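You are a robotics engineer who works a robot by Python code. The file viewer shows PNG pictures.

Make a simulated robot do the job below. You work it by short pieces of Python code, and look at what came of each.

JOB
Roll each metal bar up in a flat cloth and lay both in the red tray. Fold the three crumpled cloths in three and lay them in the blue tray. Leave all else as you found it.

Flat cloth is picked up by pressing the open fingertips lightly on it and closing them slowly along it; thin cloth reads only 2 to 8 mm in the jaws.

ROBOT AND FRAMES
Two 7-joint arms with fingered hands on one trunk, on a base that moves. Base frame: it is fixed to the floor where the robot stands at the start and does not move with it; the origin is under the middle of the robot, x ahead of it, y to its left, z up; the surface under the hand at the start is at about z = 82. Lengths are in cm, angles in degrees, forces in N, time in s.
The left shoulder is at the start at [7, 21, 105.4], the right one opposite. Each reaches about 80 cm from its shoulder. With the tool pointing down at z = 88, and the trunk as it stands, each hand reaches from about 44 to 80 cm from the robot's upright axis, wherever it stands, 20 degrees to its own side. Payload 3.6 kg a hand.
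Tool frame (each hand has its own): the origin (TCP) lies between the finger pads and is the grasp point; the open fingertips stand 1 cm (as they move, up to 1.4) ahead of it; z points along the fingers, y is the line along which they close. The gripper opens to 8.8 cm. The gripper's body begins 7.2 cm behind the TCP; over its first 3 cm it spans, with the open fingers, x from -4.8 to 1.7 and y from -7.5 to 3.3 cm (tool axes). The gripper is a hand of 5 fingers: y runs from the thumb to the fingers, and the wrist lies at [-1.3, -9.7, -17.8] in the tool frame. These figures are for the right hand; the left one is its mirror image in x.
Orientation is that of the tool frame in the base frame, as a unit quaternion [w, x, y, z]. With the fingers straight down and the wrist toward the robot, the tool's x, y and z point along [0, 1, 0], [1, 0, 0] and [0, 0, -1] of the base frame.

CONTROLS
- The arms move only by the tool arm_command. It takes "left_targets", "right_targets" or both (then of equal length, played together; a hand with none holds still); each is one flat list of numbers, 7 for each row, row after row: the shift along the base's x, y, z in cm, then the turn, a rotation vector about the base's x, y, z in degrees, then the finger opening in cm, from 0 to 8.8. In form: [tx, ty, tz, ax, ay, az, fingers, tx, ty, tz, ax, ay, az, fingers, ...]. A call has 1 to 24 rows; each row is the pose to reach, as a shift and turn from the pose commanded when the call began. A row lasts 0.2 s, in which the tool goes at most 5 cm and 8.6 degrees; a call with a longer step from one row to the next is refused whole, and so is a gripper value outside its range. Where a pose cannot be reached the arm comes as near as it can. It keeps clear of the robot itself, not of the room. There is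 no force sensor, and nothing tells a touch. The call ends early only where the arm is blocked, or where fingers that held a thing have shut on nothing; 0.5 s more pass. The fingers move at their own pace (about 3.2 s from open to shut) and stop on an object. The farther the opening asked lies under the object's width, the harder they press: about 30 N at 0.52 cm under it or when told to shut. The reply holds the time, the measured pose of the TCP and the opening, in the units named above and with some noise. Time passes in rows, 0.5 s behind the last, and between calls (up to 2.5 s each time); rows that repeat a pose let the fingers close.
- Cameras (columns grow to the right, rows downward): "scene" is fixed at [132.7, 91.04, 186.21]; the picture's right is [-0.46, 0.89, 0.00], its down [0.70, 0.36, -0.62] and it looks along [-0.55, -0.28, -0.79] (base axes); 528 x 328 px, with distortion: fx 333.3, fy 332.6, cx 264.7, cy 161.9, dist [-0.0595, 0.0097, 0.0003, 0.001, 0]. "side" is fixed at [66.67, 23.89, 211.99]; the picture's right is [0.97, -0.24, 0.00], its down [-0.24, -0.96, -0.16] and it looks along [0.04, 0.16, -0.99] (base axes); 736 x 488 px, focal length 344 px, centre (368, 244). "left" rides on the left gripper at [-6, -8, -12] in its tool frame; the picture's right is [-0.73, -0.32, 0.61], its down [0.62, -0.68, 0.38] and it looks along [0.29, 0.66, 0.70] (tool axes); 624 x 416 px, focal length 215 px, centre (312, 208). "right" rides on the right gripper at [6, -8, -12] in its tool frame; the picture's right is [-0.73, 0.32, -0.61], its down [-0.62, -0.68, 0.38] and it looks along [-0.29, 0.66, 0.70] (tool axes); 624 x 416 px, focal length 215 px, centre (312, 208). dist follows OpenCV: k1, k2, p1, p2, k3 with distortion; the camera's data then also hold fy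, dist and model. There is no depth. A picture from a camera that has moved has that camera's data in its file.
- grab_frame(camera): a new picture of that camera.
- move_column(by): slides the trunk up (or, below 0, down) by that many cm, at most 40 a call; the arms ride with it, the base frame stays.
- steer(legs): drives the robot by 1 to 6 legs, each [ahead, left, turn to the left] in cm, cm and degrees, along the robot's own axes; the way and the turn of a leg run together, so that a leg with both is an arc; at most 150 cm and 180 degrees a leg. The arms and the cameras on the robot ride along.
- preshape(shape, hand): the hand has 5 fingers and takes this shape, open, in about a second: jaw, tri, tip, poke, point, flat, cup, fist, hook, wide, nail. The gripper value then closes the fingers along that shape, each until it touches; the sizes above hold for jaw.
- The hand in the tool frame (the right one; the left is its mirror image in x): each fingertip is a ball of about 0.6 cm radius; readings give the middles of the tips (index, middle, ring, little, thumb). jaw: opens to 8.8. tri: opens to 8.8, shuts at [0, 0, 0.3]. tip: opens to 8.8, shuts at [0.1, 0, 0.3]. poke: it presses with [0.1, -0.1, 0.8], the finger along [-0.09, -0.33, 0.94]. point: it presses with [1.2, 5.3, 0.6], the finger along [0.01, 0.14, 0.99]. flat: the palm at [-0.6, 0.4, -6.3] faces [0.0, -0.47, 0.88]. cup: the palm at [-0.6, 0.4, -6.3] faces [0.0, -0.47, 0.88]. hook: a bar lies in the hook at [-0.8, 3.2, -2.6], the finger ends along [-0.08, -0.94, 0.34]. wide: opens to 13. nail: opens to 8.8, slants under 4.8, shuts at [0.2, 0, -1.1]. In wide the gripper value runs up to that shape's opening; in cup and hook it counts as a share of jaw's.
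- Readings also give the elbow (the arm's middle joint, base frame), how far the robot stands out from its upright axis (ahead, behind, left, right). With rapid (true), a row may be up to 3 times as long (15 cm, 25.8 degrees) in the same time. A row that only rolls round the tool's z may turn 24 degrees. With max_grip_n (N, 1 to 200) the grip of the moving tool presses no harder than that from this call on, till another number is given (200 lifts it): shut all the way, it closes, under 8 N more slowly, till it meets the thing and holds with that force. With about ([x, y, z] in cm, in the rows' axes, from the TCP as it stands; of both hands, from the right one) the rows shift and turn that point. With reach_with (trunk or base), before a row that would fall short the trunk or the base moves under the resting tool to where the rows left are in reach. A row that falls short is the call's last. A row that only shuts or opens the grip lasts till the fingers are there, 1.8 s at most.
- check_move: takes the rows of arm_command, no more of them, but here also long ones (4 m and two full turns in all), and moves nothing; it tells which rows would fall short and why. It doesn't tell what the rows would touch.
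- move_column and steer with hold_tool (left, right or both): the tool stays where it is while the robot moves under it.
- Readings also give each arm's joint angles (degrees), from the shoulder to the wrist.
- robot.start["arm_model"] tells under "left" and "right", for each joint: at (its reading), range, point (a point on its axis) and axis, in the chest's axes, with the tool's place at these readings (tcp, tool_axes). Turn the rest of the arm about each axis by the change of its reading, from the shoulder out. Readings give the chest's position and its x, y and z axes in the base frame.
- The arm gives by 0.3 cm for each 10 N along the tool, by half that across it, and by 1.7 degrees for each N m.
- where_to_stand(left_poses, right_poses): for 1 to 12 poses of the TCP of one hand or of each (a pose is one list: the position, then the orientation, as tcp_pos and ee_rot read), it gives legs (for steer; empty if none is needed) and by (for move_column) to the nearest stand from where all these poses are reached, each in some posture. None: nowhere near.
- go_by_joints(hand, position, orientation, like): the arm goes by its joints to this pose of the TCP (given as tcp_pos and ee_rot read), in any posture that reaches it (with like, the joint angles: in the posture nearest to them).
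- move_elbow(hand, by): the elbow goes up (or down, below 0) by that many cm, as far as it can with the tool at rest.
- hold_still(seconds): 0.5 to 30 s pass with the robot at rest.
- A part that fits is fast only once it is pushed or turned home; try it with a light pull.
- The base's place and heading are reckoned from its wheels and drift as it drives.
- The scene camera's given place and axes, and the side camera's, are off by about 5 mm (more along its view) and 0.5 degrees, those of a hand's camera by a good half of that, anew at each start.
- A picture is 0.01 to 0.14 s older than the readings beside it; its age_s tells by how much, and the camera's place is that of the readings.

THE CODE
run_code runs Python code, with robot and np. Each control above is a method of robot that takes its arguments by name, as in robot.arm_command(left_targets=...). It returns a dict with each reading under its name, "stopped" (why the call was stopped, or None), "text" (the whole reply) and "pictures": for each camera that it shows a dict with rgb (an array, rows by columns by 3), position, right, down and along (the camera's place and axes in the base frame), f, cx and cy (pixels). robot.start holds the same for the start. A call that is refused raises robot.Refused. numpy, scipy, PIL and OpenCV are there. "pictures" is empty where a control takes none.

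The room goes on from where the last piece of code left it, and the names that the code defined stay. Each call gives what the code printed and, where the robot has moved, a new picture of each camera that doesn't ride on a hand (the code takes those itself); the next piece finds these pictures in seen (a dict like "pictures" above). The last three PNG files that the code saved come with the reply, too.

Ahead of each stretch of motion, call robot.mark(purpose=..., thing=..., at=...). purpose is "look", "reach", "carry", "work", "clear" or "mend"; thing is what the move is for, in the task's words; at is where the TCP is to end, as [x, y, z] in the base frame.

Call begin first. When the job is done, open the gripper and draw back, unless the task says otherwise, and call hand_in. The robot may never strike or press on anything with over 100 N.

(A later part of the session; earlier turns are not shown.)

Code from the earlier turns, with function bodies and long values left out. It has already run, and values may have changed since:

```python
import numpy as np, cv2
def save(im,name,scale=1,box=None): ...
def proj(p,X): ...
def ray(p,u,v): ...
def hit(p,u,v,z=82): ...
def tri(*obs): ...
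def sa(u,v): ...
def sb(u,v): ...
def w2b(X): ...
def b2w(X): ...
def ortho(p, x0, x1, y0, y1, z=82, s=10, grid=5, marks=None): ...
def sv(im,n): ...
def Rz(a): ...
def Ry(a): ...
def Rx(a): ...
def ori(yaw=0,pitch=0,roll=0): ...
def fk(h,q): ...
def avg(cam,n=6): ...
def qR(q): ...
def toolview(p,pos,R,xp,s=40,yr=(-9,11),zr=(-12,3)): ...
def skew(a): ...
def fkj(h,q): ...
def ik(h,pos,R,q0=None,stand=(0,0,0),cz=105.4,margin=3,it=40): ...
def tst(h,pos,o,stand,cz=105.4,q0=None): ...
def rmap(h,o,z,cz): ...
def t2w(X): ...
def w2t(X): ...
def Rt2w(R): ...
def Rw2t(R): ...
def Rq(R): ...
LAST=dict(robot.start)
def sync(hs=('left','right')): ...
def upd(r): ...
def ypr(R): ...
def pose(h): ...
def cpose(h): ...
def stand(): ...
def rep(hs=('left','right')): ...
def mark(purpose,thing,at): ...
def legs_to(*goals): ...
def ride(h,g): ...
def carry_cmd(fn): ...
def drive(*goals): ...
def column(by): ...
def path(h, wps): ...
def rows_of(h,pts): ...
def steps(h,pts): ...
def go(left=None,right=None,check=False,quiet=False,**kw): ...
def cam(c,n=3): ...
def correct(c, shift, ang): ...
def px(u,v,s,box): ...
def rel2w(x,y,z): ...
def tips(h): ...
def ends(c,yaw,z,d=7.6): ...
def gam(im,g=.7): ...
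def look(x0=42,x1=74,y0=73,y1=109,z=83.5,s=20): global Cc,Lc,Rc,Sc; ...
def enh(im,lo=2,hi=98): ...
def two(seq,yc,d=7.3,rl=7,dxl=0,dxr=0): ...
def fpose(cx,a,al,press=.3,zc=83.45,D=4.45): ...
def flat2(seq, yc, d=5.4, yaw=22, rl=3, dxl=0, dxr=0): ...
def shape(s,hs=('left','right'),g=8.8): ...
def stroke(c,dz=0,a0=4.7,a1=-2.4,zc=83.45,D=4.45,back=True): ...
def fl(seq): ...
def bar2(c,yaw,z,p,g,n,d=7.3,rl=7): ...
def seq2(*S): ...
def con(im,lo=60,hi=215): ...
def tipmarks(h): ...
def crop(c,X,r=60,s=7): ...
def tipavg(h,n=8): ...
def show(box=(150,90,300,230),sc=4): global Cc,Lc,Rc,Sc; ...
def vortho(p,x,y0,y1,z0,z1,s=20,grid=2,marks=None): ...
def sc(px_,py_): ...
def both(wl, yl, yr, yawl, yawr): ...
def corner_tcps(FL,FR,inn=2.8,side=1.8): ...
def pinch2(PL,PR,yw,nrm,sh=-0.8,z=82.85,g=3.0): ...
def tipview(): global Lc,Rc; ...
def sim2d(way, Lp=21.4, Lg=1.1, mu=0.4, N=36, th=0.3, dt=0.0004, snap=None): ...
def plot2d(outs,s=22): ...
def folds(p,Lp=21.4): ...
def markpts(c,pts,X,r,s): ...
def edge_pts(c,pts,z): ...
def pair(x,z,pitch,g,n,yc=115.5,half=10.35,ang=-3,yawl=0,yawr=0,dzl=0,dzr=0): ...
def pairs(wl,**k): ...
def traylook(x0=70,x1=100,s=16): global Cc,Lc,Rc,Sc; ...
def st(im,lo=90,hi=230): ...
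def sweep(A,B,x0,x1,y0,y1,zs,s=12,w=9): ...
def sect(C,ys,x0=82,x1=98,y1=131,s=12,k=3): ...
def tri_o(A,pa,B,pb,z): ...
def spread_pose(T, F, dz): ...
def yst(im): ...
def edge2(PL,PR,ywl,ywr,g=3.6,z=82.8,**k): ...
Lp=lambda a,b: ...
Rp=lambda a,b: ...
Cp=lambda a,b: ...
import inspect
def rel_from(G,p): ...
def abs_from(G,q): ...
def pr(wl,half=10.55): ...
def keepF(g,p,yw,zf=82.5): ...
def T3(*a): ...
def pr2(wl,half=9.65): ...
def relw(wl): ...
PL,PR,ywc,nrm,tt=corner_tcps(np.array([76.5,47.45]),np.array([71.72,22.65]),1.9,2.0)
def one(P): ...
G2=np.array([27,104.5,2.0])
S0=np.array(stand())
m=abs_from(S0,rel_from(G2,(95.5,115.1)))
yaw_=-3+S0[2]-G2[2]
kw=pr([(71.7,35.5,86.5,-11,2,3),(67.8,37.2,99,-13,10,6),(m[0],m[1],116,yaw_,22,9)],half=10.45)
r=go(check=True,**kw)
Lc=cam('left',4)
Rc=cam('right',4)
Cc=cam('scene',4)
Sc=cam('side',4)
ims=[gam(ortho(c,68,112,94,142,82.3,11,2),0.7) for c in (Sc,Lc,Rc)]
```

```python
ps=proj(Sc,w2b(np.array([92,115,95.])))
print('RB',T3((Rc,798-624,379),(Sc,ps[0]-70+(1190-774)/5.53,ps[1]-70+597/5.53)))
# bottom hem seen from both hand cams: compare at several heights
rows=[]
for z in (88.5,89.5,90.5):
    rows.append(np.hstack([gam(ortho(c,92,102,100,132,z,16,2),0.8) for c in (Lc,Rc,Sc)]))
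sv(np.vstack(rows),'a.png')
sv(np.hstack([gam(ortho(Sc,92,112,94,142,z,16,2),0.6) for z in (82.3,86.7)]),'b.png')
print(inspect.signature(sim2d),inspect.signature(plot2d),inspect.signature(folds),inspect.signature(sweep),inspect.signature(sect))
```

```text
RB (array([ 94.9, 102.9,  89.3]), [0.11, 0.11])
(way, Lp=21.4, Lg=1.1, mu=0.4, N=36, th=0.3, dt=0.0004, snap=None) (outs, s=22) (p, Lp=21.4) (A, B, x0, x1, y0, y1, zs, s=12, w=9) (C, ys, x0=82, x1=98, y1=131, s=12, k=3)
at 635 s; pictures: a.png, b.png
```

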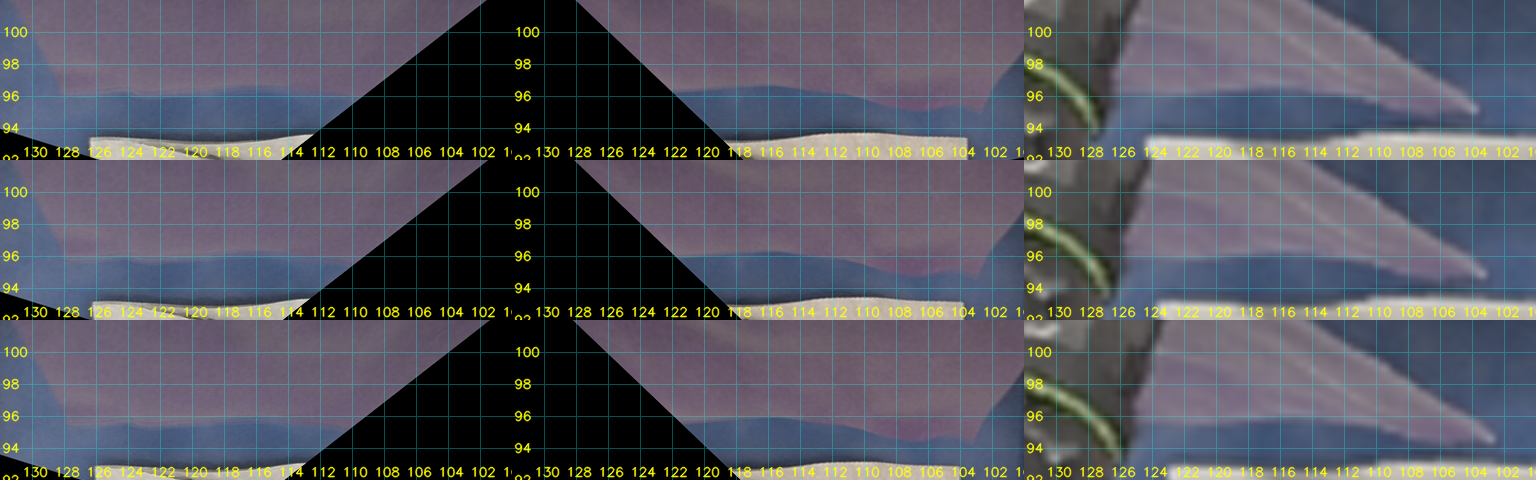

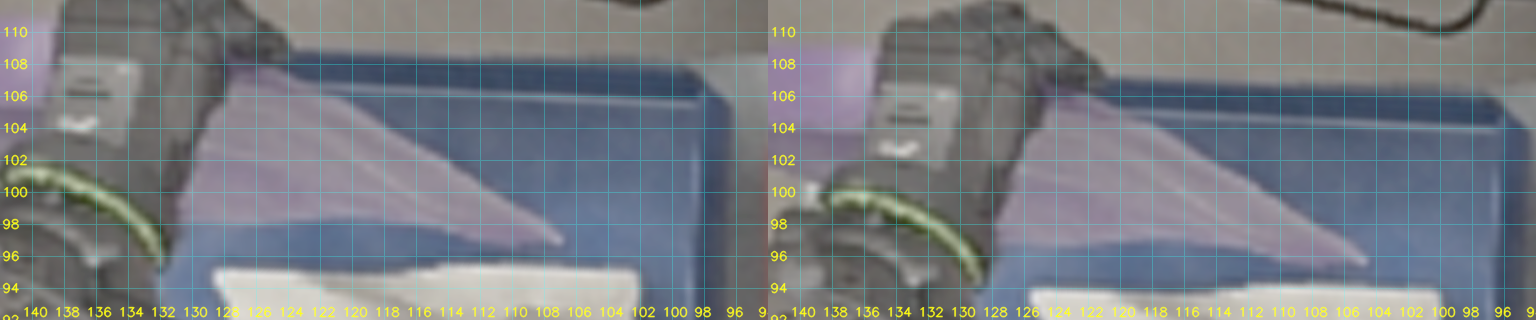

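```python
K=dict(yc=115.4,half=10.45,ang=-2.5)
mark('work','purple cloth',(105.3,115.4,100.2))
kw=pairs([(96.75,110.0,24,0,5),(97.3,108.6,24,0,2),(105.3,100.2,27,0,7)],**K)
r=go(check=True,**kw);print(r['text'][:100])
if 'every row is in reach' in r['text']:
    try: go(**kw)
    except RuntimeError as e: print('ERR',e)
traylook(90,112)
```

```text
left rows 14 max step 2.3 cm 0.4 deg
right rows 14 max step 2.3 cm 0.4 deg
every row is in reach
left fingertips at the last pose, as now bent (base frame): [[134.4, 97.2, 100.4], [134.7, 98.6, 100.4], [134.7, 100.1, 100.4], [134.7, 101.4, 101.4], [133.4, 98.0, 100.1]]
right fingertips at the last pose, as now bent (base frame): [[128.9, 78.1, 100.4], [128.4, 76.8, 100.5], [127.6, 75.6, 100.4], [127.0, 74.4, 101.5], [127.6, 78.0, 100.1]]
every row is in reach
left fingertips at the last pose, as now bent (base frame): [[134.4, 97.2, 100
left [105.66 125.61 100.33] [-2.5 27.2 -0. ] g 0.79 dev [-0.09 -0.23  0.13] q [  98   27 -106   58   54  -30   56]
right [104.7  104.7  100.24] [-2.5 27.1  0.3] g 0.42 dev [-0.14 -0.26  0.04] q [ 100    5 -112   53   46  -48   81]
t 638.0 stand [ 27.1 104.8   1.8] cz 111.68 stopped None
at 640 s; pictures: scene, side, b.png, a.png, c.png
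```

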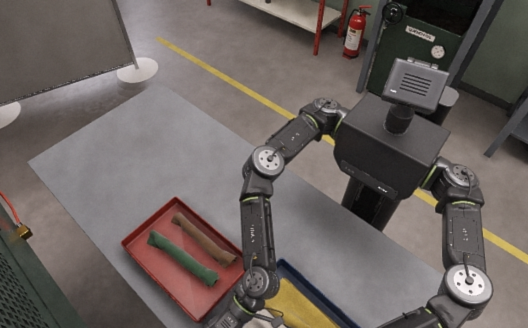

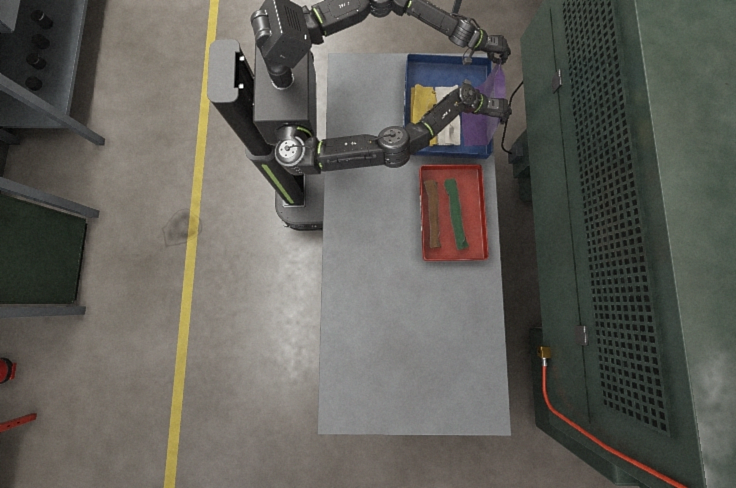

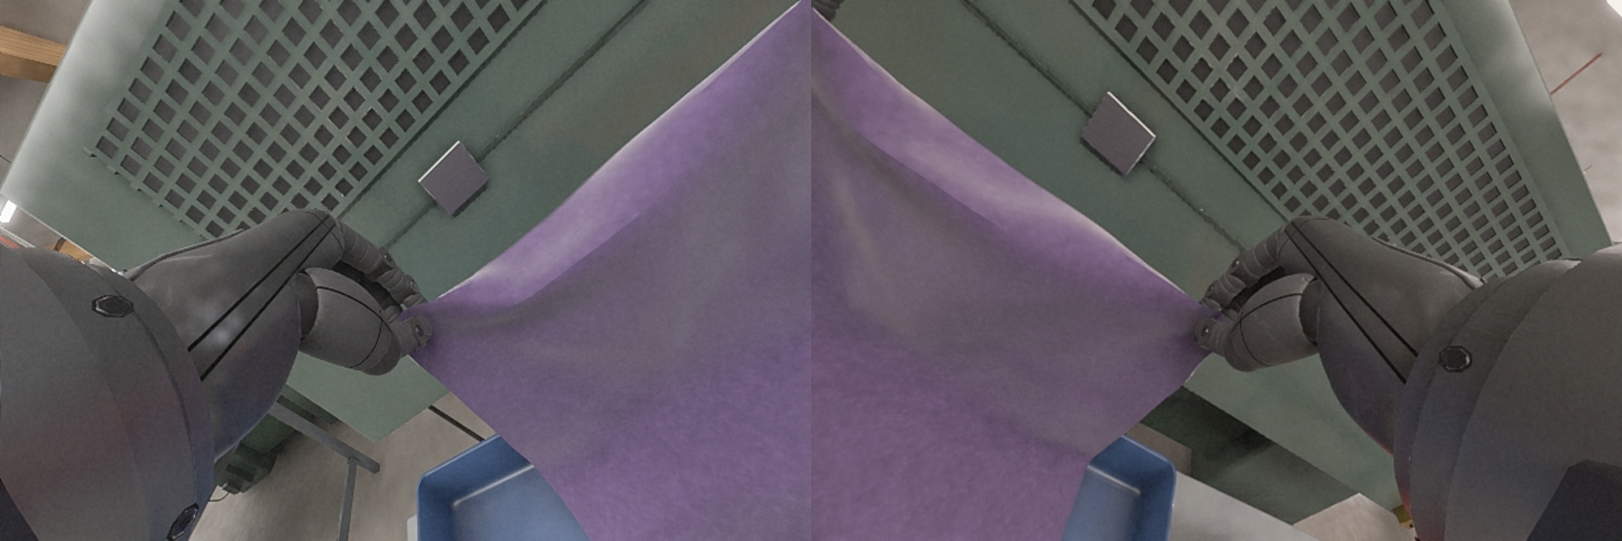

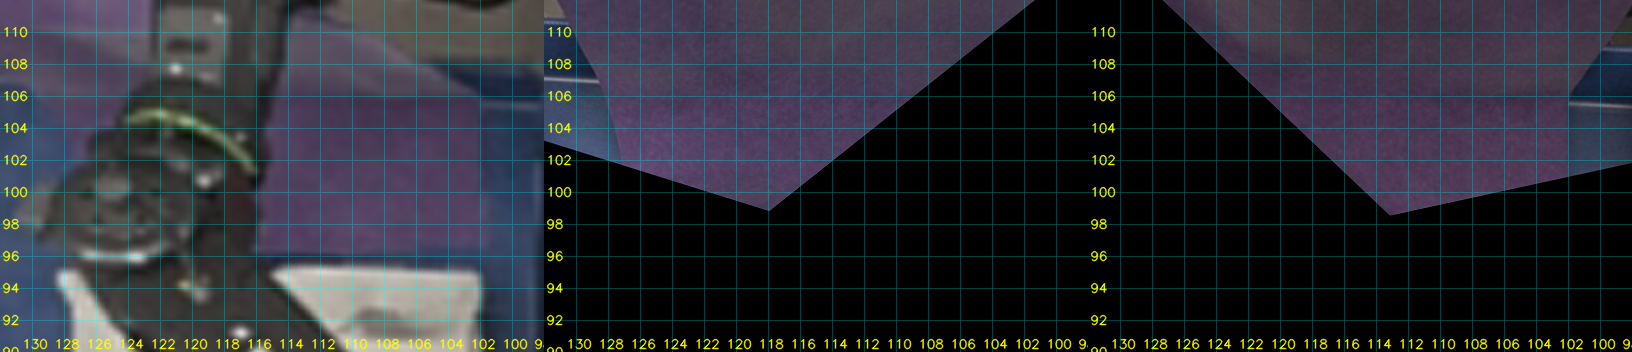

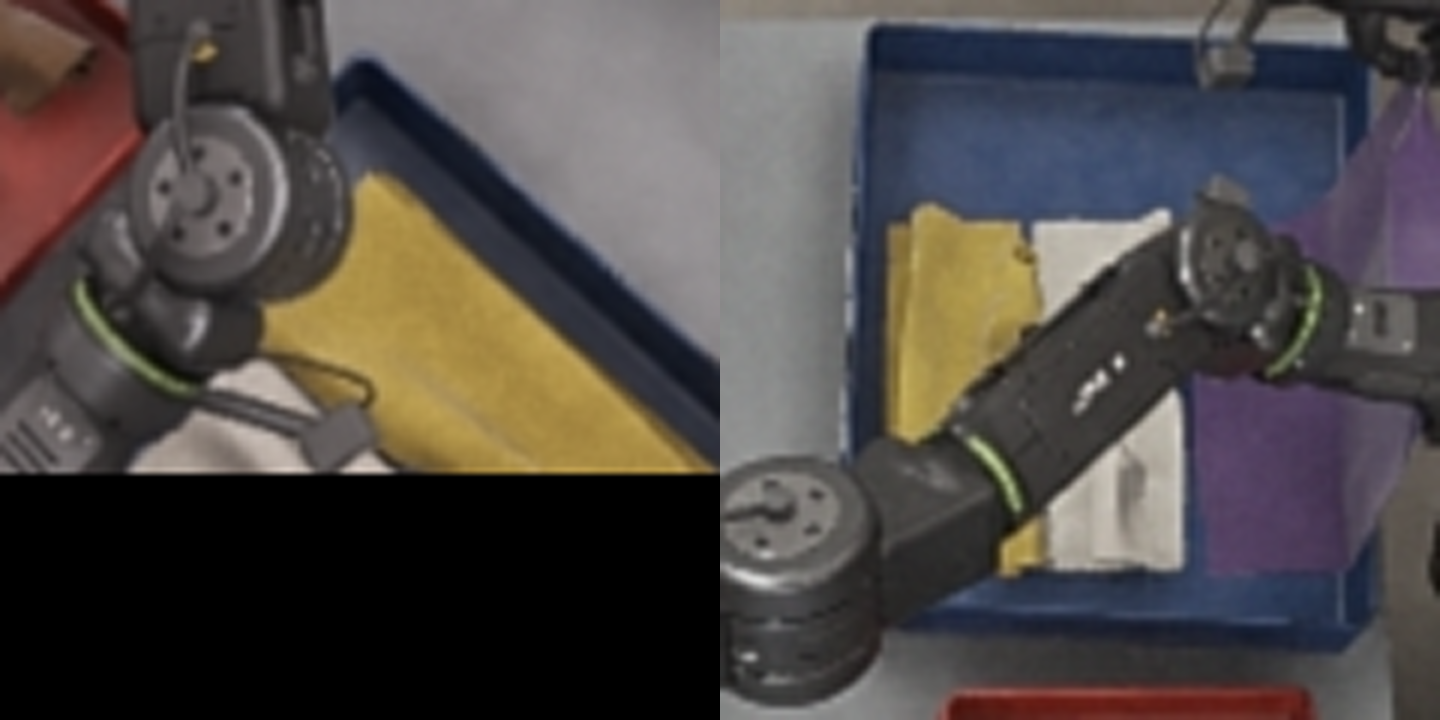

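```python
sv(np.hstack([gam(crop(Lc,pose('left')[0],60,6.5),0.8),gam(crop(Rc,pose('right')[0],60,6.5),0.7)]),'a.png')
print(LAST['left_fingertips'],LAST['right_fingertips'])
sv(gam(crop(Sc,(103,113,92),45,9),0.7),'b.png')
```

```text
[[-0.53, 0.85, 0.34], [0.88, 0.77, 0.19], [2.33, 0.4, -0.01], [3.57, 0.49, -1.06], [-0.18, -0.22, -0.05]] [[0.52, 0.88, 0.42], [-1.01, 0.71, 0.25], [-2.33, 0.39, -0.04], [-3.66, 0.48, -1.02], [0.1, -0.34, 0.05]]
at 640 s; pictures: a.png, b.png
```

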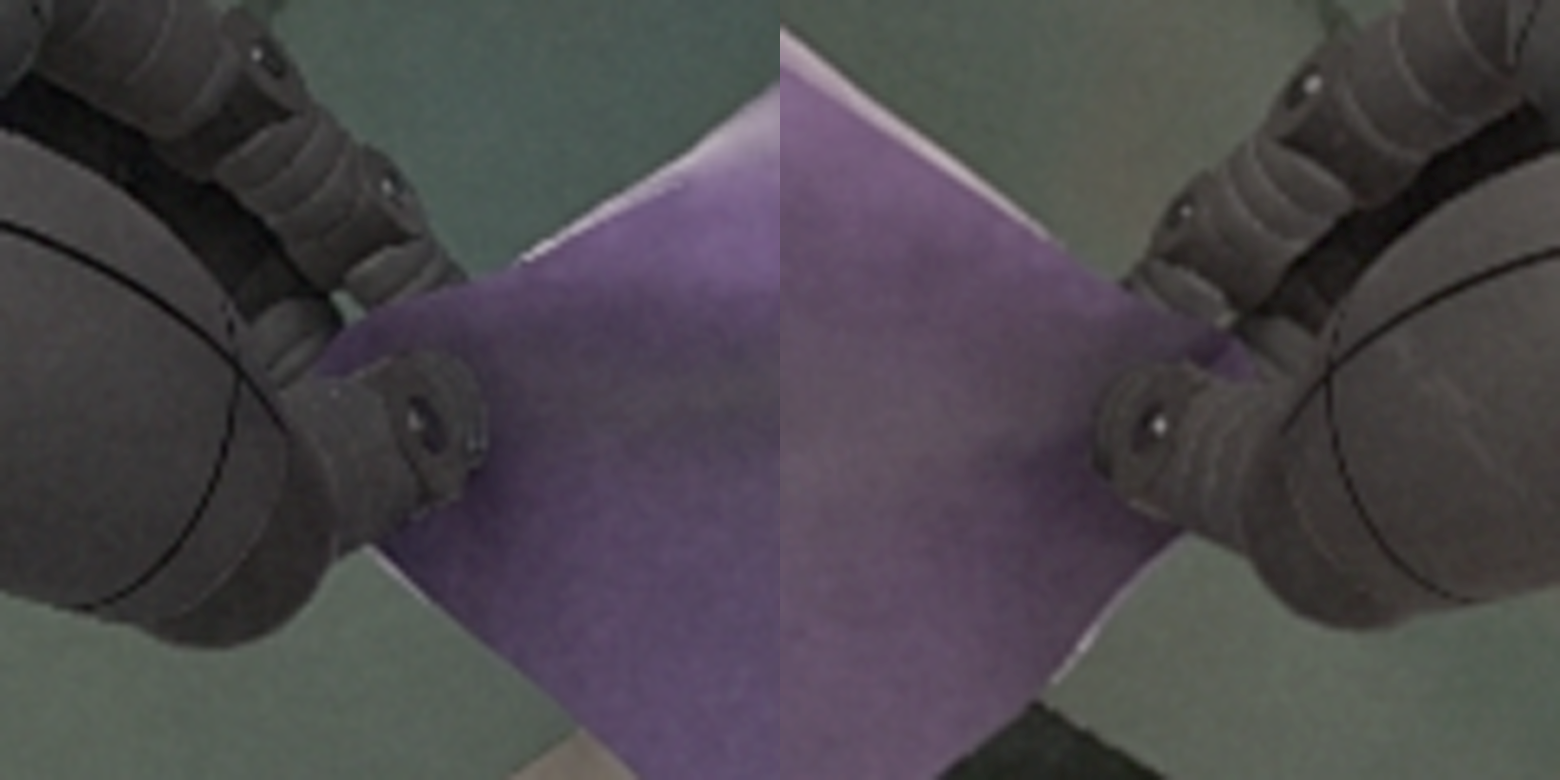

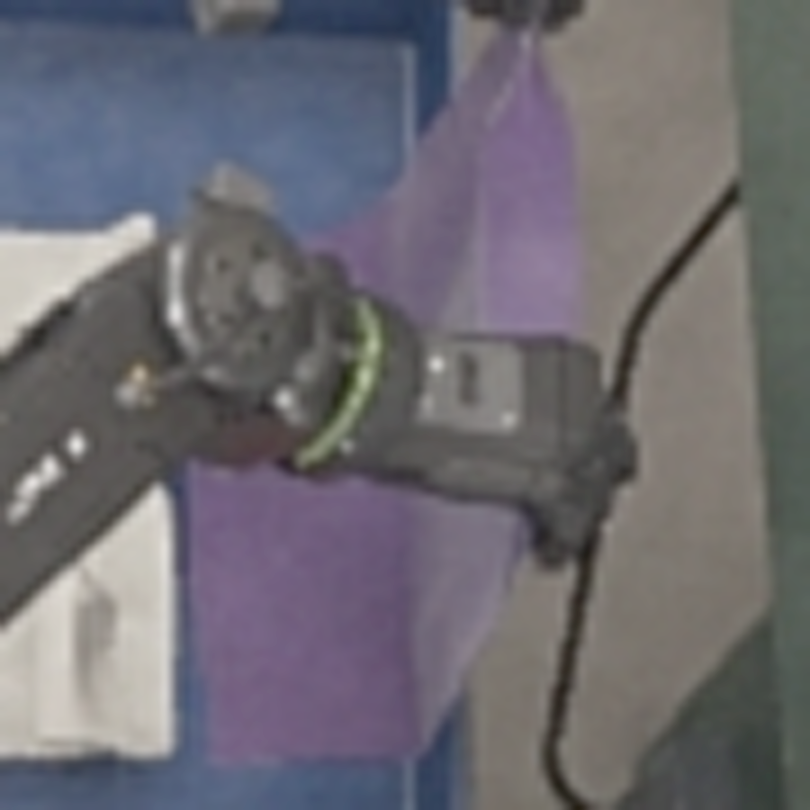

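```python
K=dict(yc=115.4,half=10.35,ang=-1.5)
mark('work','purple cloth',(96.4,115.4,91.6))
kw=pairs([(103.6,97.9,26,0,3),(96.4,91.6,20,0,8)],**K)
try: go(**kw)
except RuntimeError as e: print('ERR',e)
traylook(88,112)
```

```text
left [ 96.57 125.53  91.64] [-1.4 20.3 -0. ] g 0.79 dev [-0.1  -0.22  0.04] q [  95   39 -109   85   37  -41   76]
right [ 96.02 104.8   91.63] [-1.6 20.1  0.1] g 0.39 dev [-0.11 -0.25  0.03] q [  99   13 -116   79   40  -58   96]
t 643.2 stand [ 27.1 104.8   1.8] cz 111.61 stopped None
at 645 s; pictures: scene, side, b.png, a.png, c.png
```

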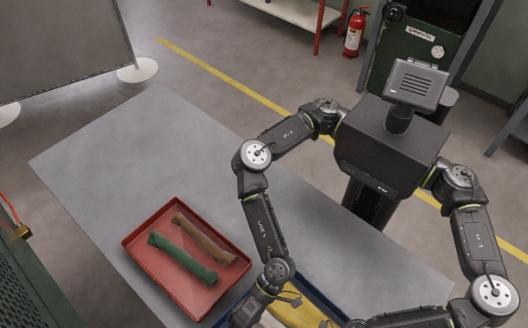

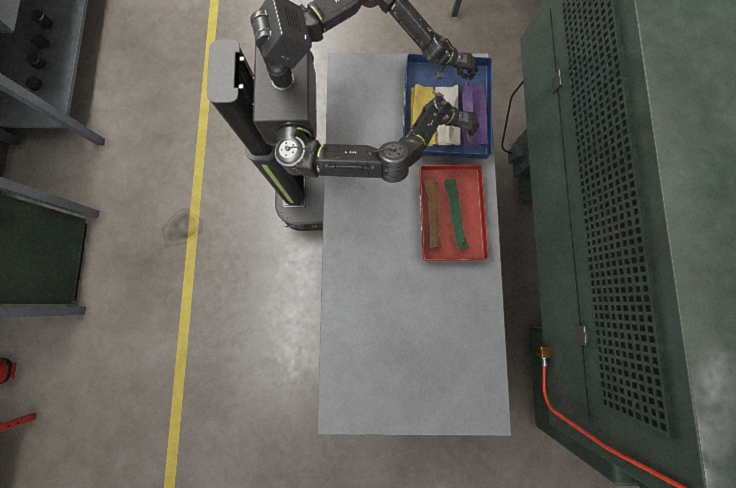

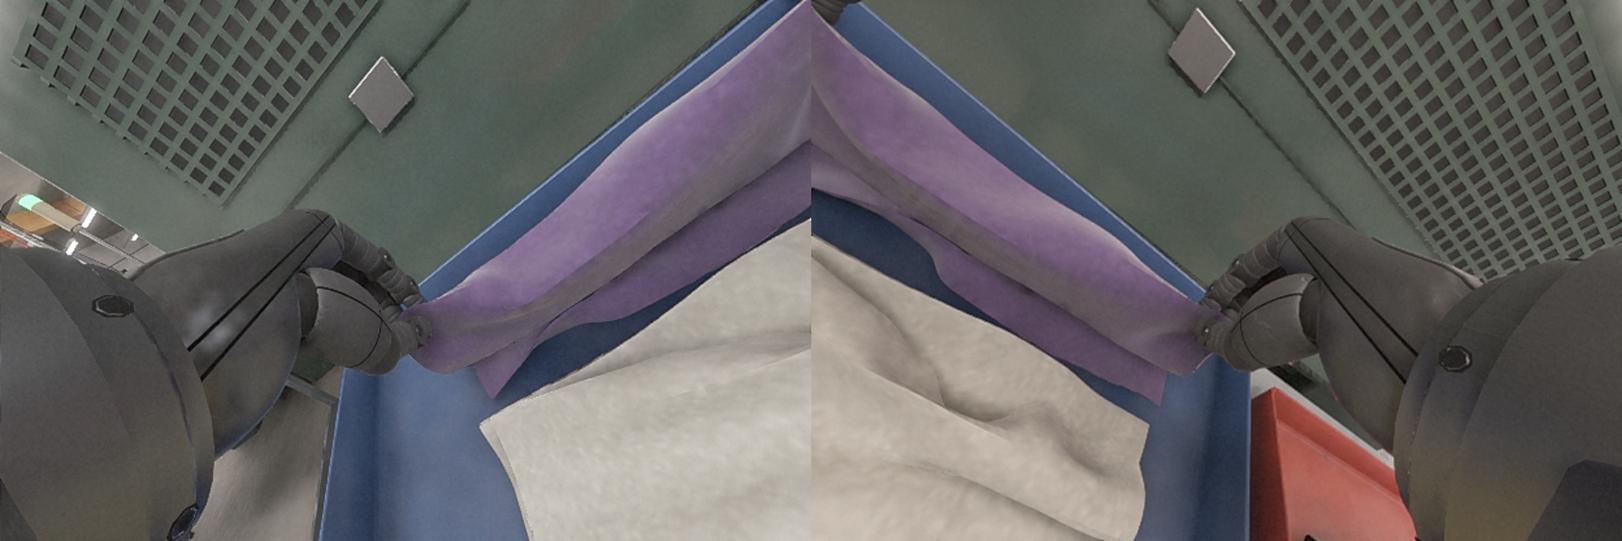

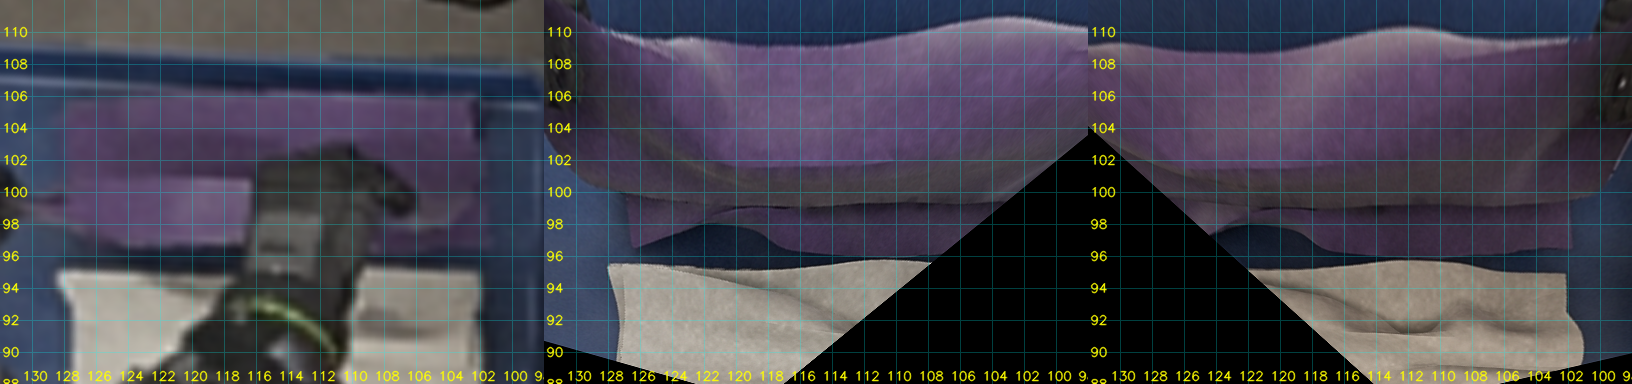

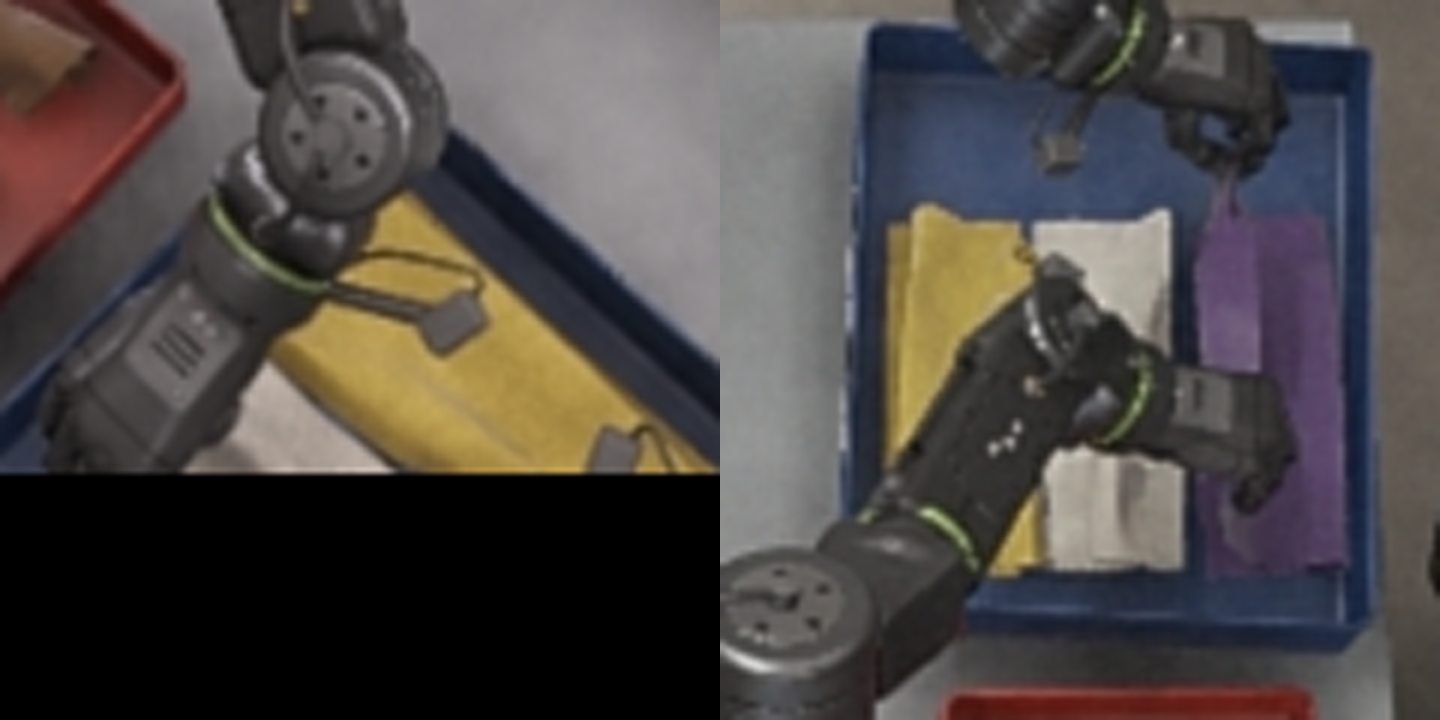

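```python
mark('work','purple cloth',(102.6,115.4,85.0))
kw=pairs([(96.9,90.2,20,0,2),(100.4,86.9,23,0,5)],**K)
try: go(**kw)
except RuntimeError as e: print('ERR',e)
traylook(88,112)
```

```text
left [100.52 125.54  86.96] [-1.6 22.9  0.1] g 0.79 dev [-0.15 -0.21  0.06] q [  86   32 -107   71   30  -34   78]
right [100.   104.83  86.97] [-1.5 23.  -0.1] g 0.39 dev [-0.13 -0.23  0.07] q [  92    8 -118   64   34  -50   98]
t 647.5 stand [ 27.1 104.8   1.8] cz 111.61 stopped None
at 649 s; pictures: scene, side, b.png, a.png, c.png
```

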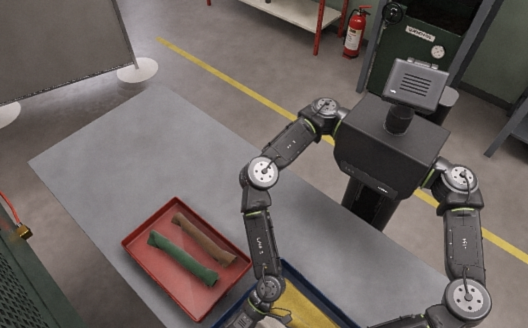

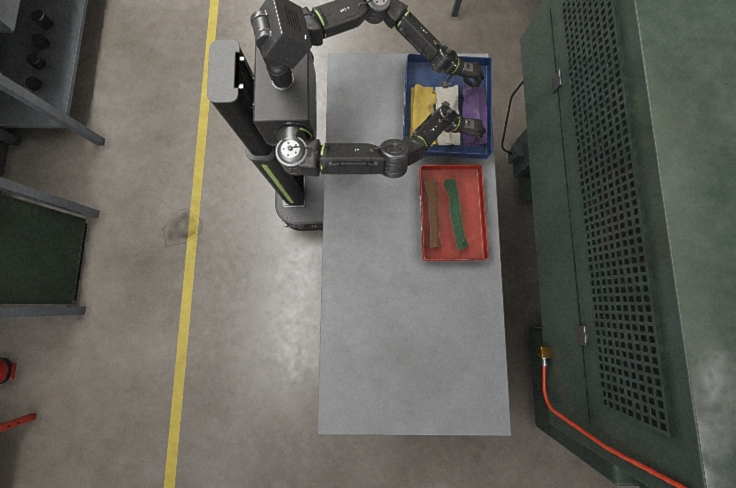

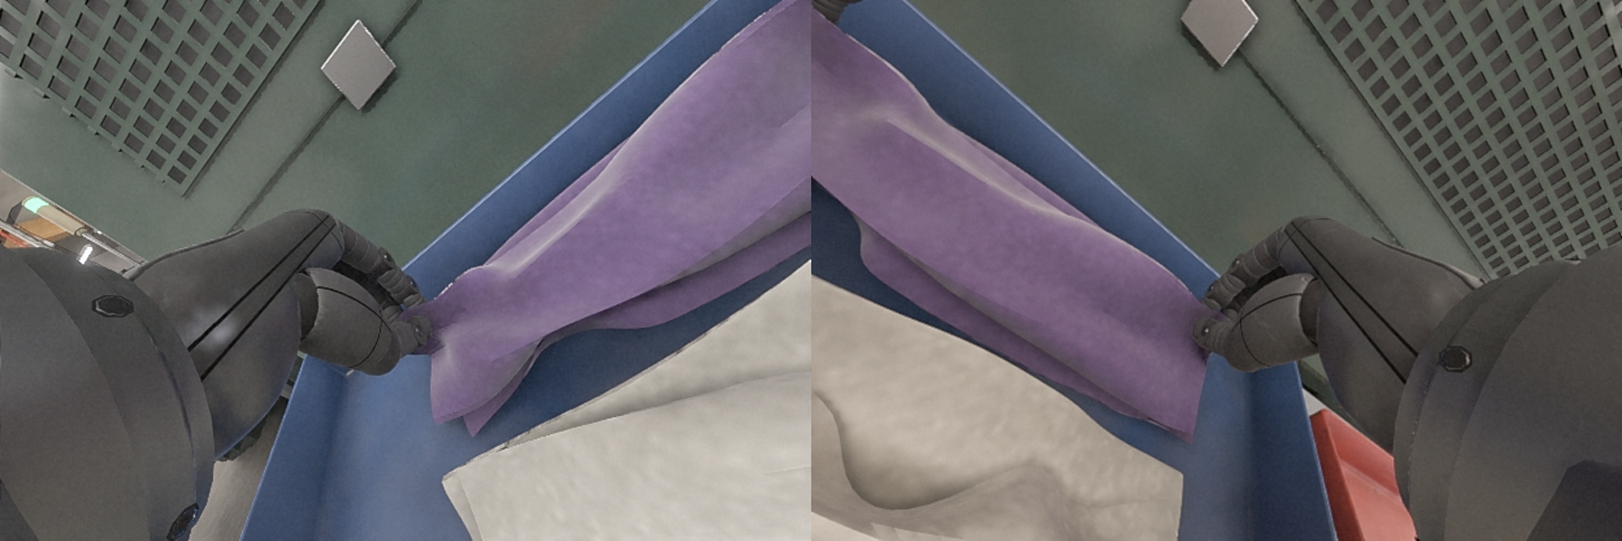

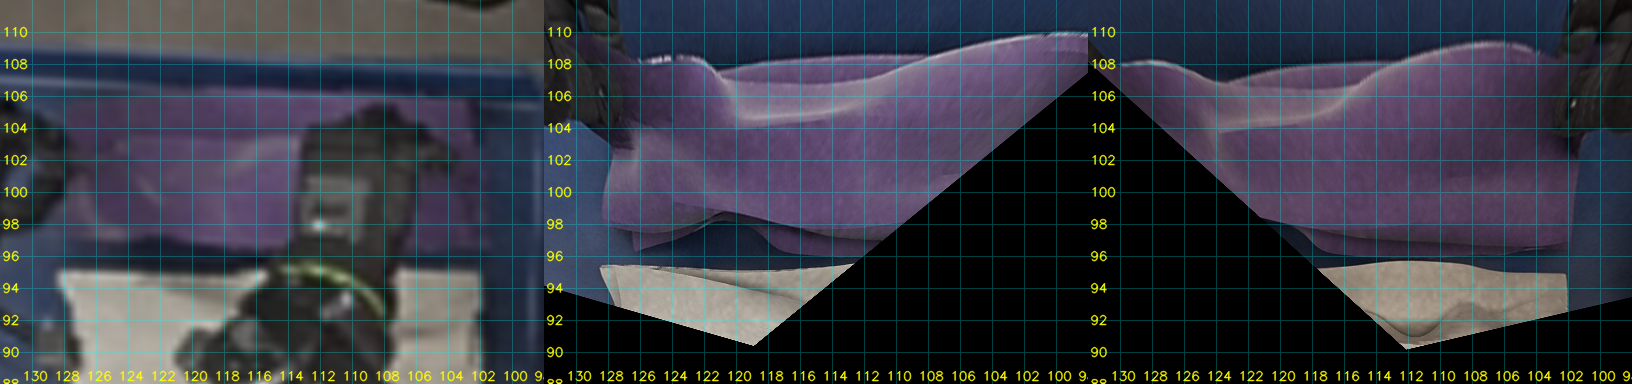

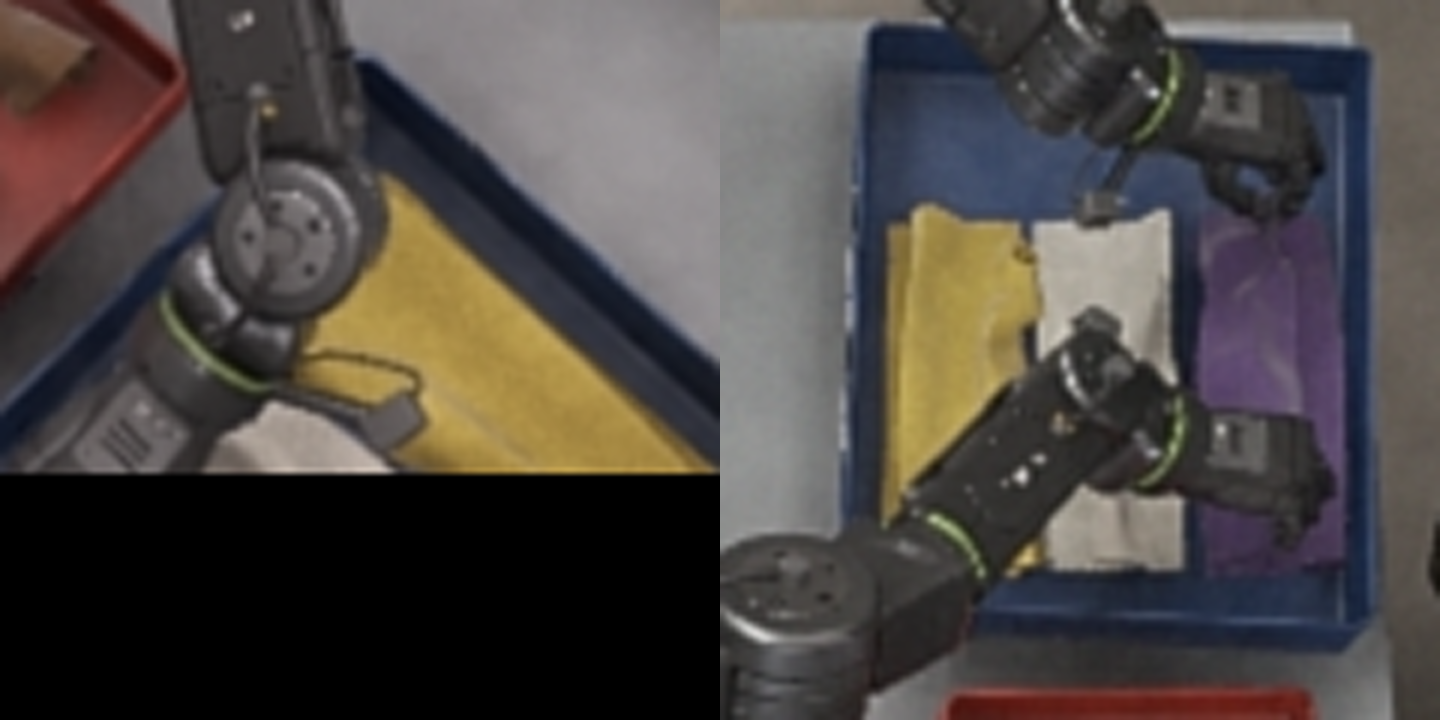

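```python
kw=pairs([(102.5,86.1,24,0,3)],**K)
try: go(**kw)
except RuntimeError as e: print('ERR',e)
Lc=cam('left',4);Rc=cam('right',4)
sv(np.hstack([gam(Lc['rgb']),gam(Rc['rgb'])]),'d.png')
traylook(88,112)
```

```text
left [102.66 125.49  86.21] [-1.5 24.1 -0.1] g 0.79 dev [-0.11 -0.26  0.11] q [  84   28 -106   62   30  -29   77]
right [102.11 104.82  86.15] [-1.6 23.9  0.1] g 0.39 dev [-0.12 -0.23  0.05] q [  88    5 -118   54   34  -45   95]
t 650.3 stand [ 27.1 104.8   1.8] cz 111.61 stopped None
at 650 s; pictures: scene, side, b.png, a.png, c.png
```

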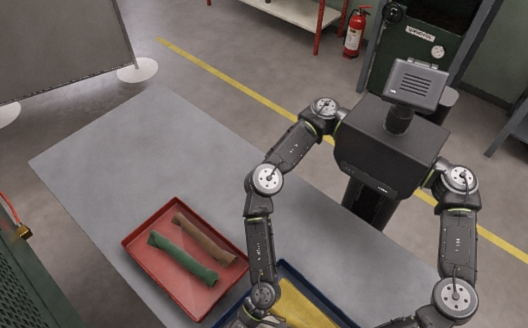

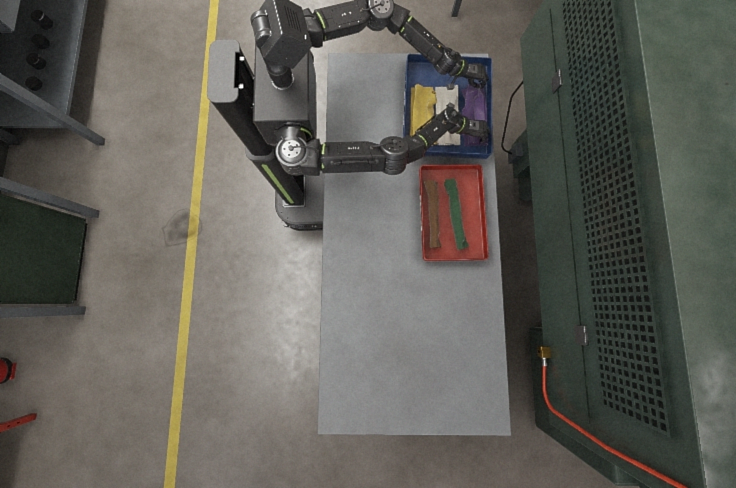

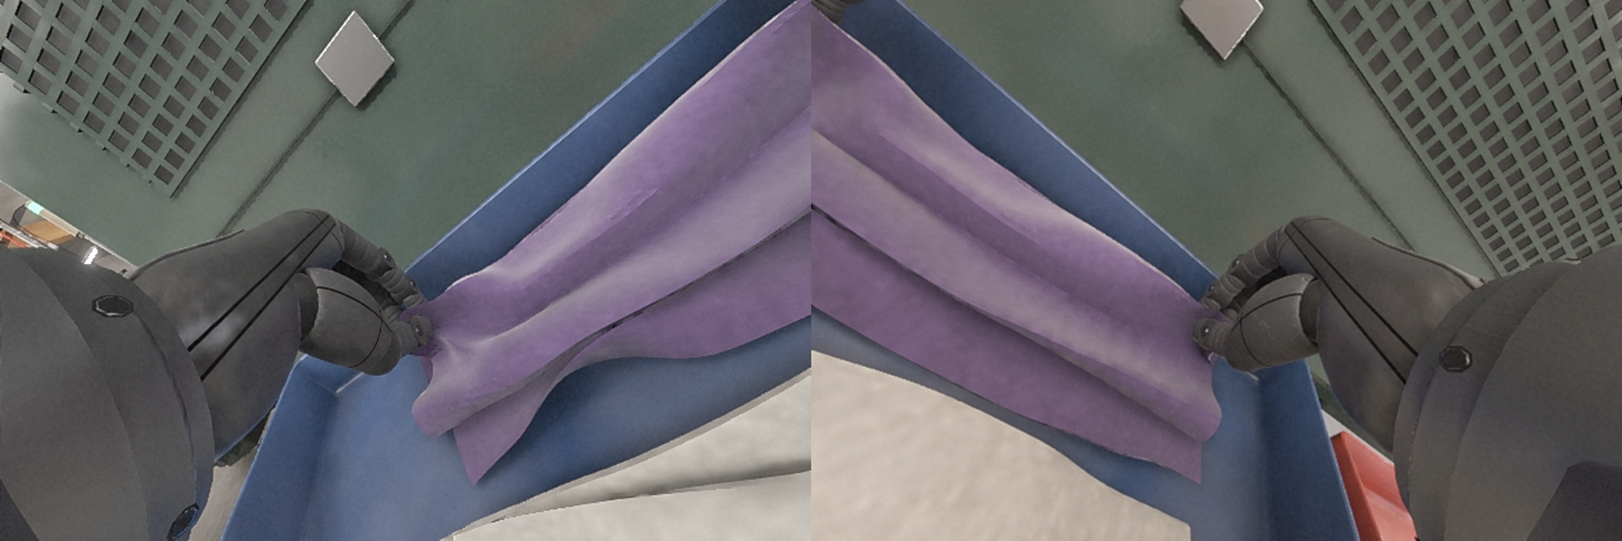

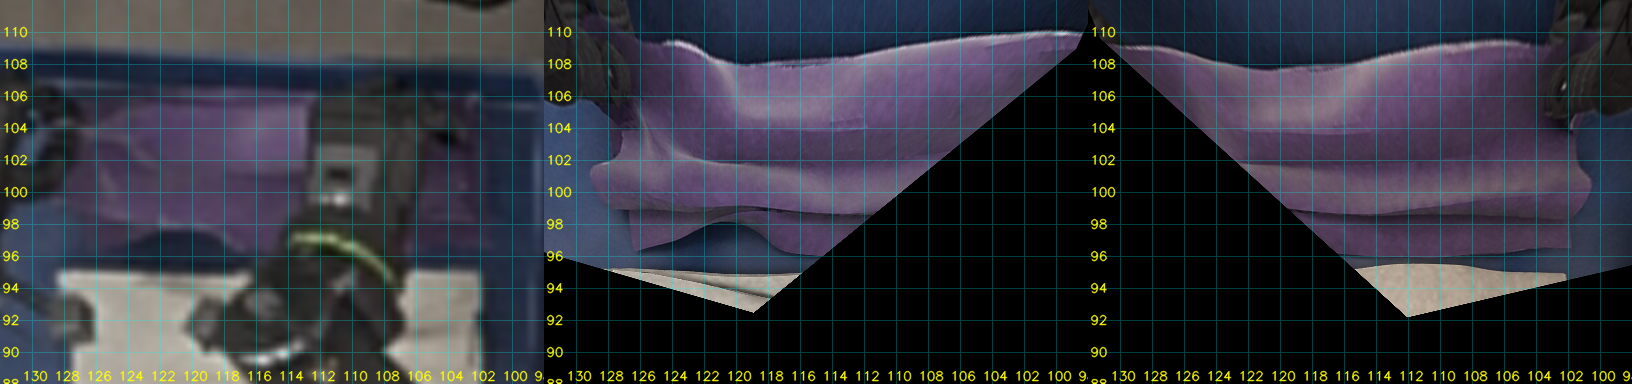

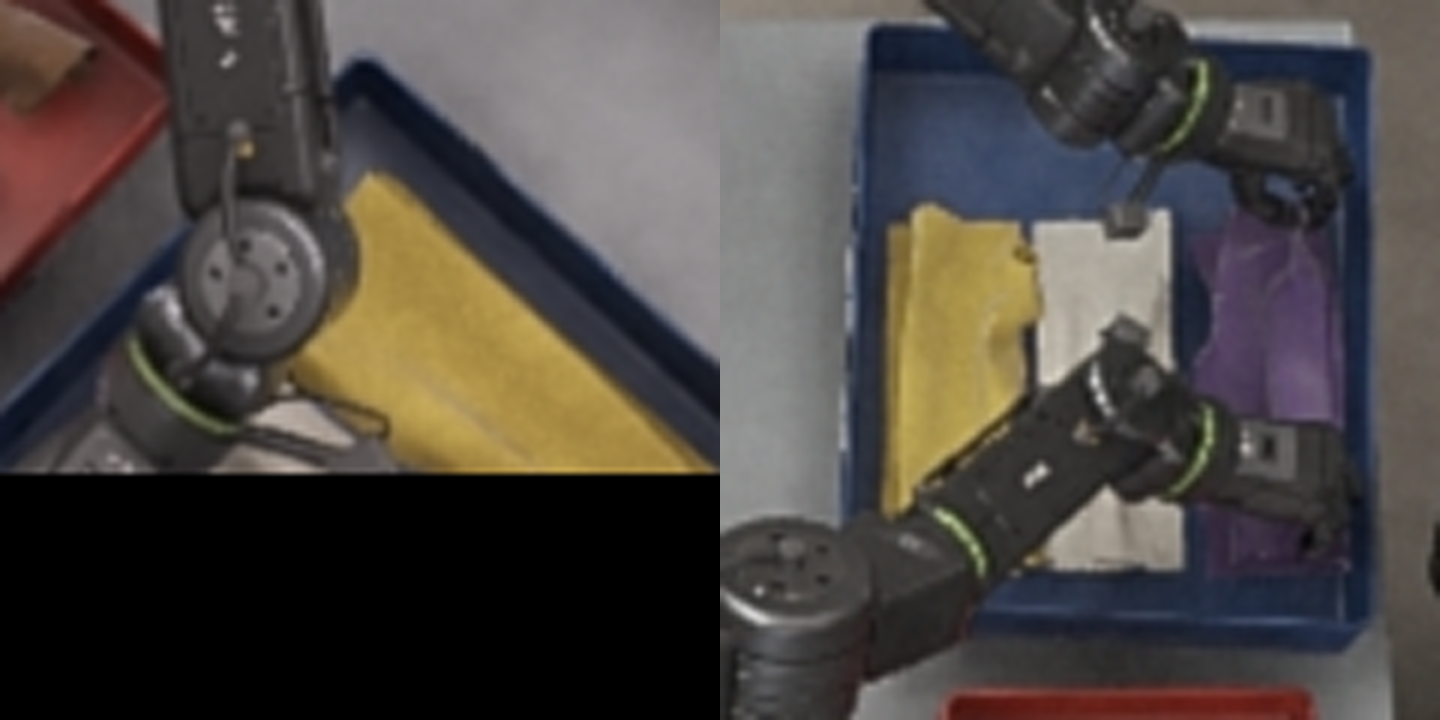

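```python
mark('clear','purple cloth',(99,115.4,98))
kw=pairs([(103.1,86.7,24,2.6,5),(103.2,90.0,22,3.0,3),(99,98,14,3.4,4)],**K)
try: go(**kw)
except RuntimeError as e: print('ERR',e)
traylook(84,110)
```

```text
left [ 99.14 125.52  98.04] [-1.4 13.9  0.2] g 3.22 dev [-0.13 -0.22  0.04] q [ 104   32 -111   73   65  -42   54]
right [ 98.55 104.83  98.1 ] [-1.5 14.4  0.1] g 3.21 dev [-0.18 -0.23  0.1 ] q [ 104   10 -112   67   60  -56   77]
t 654.2 stand [ 27.1 104.8   1.8] cz 111.58 stopped None
at 654 s; pictures: scene, side, b.png, a.png, c.png
```

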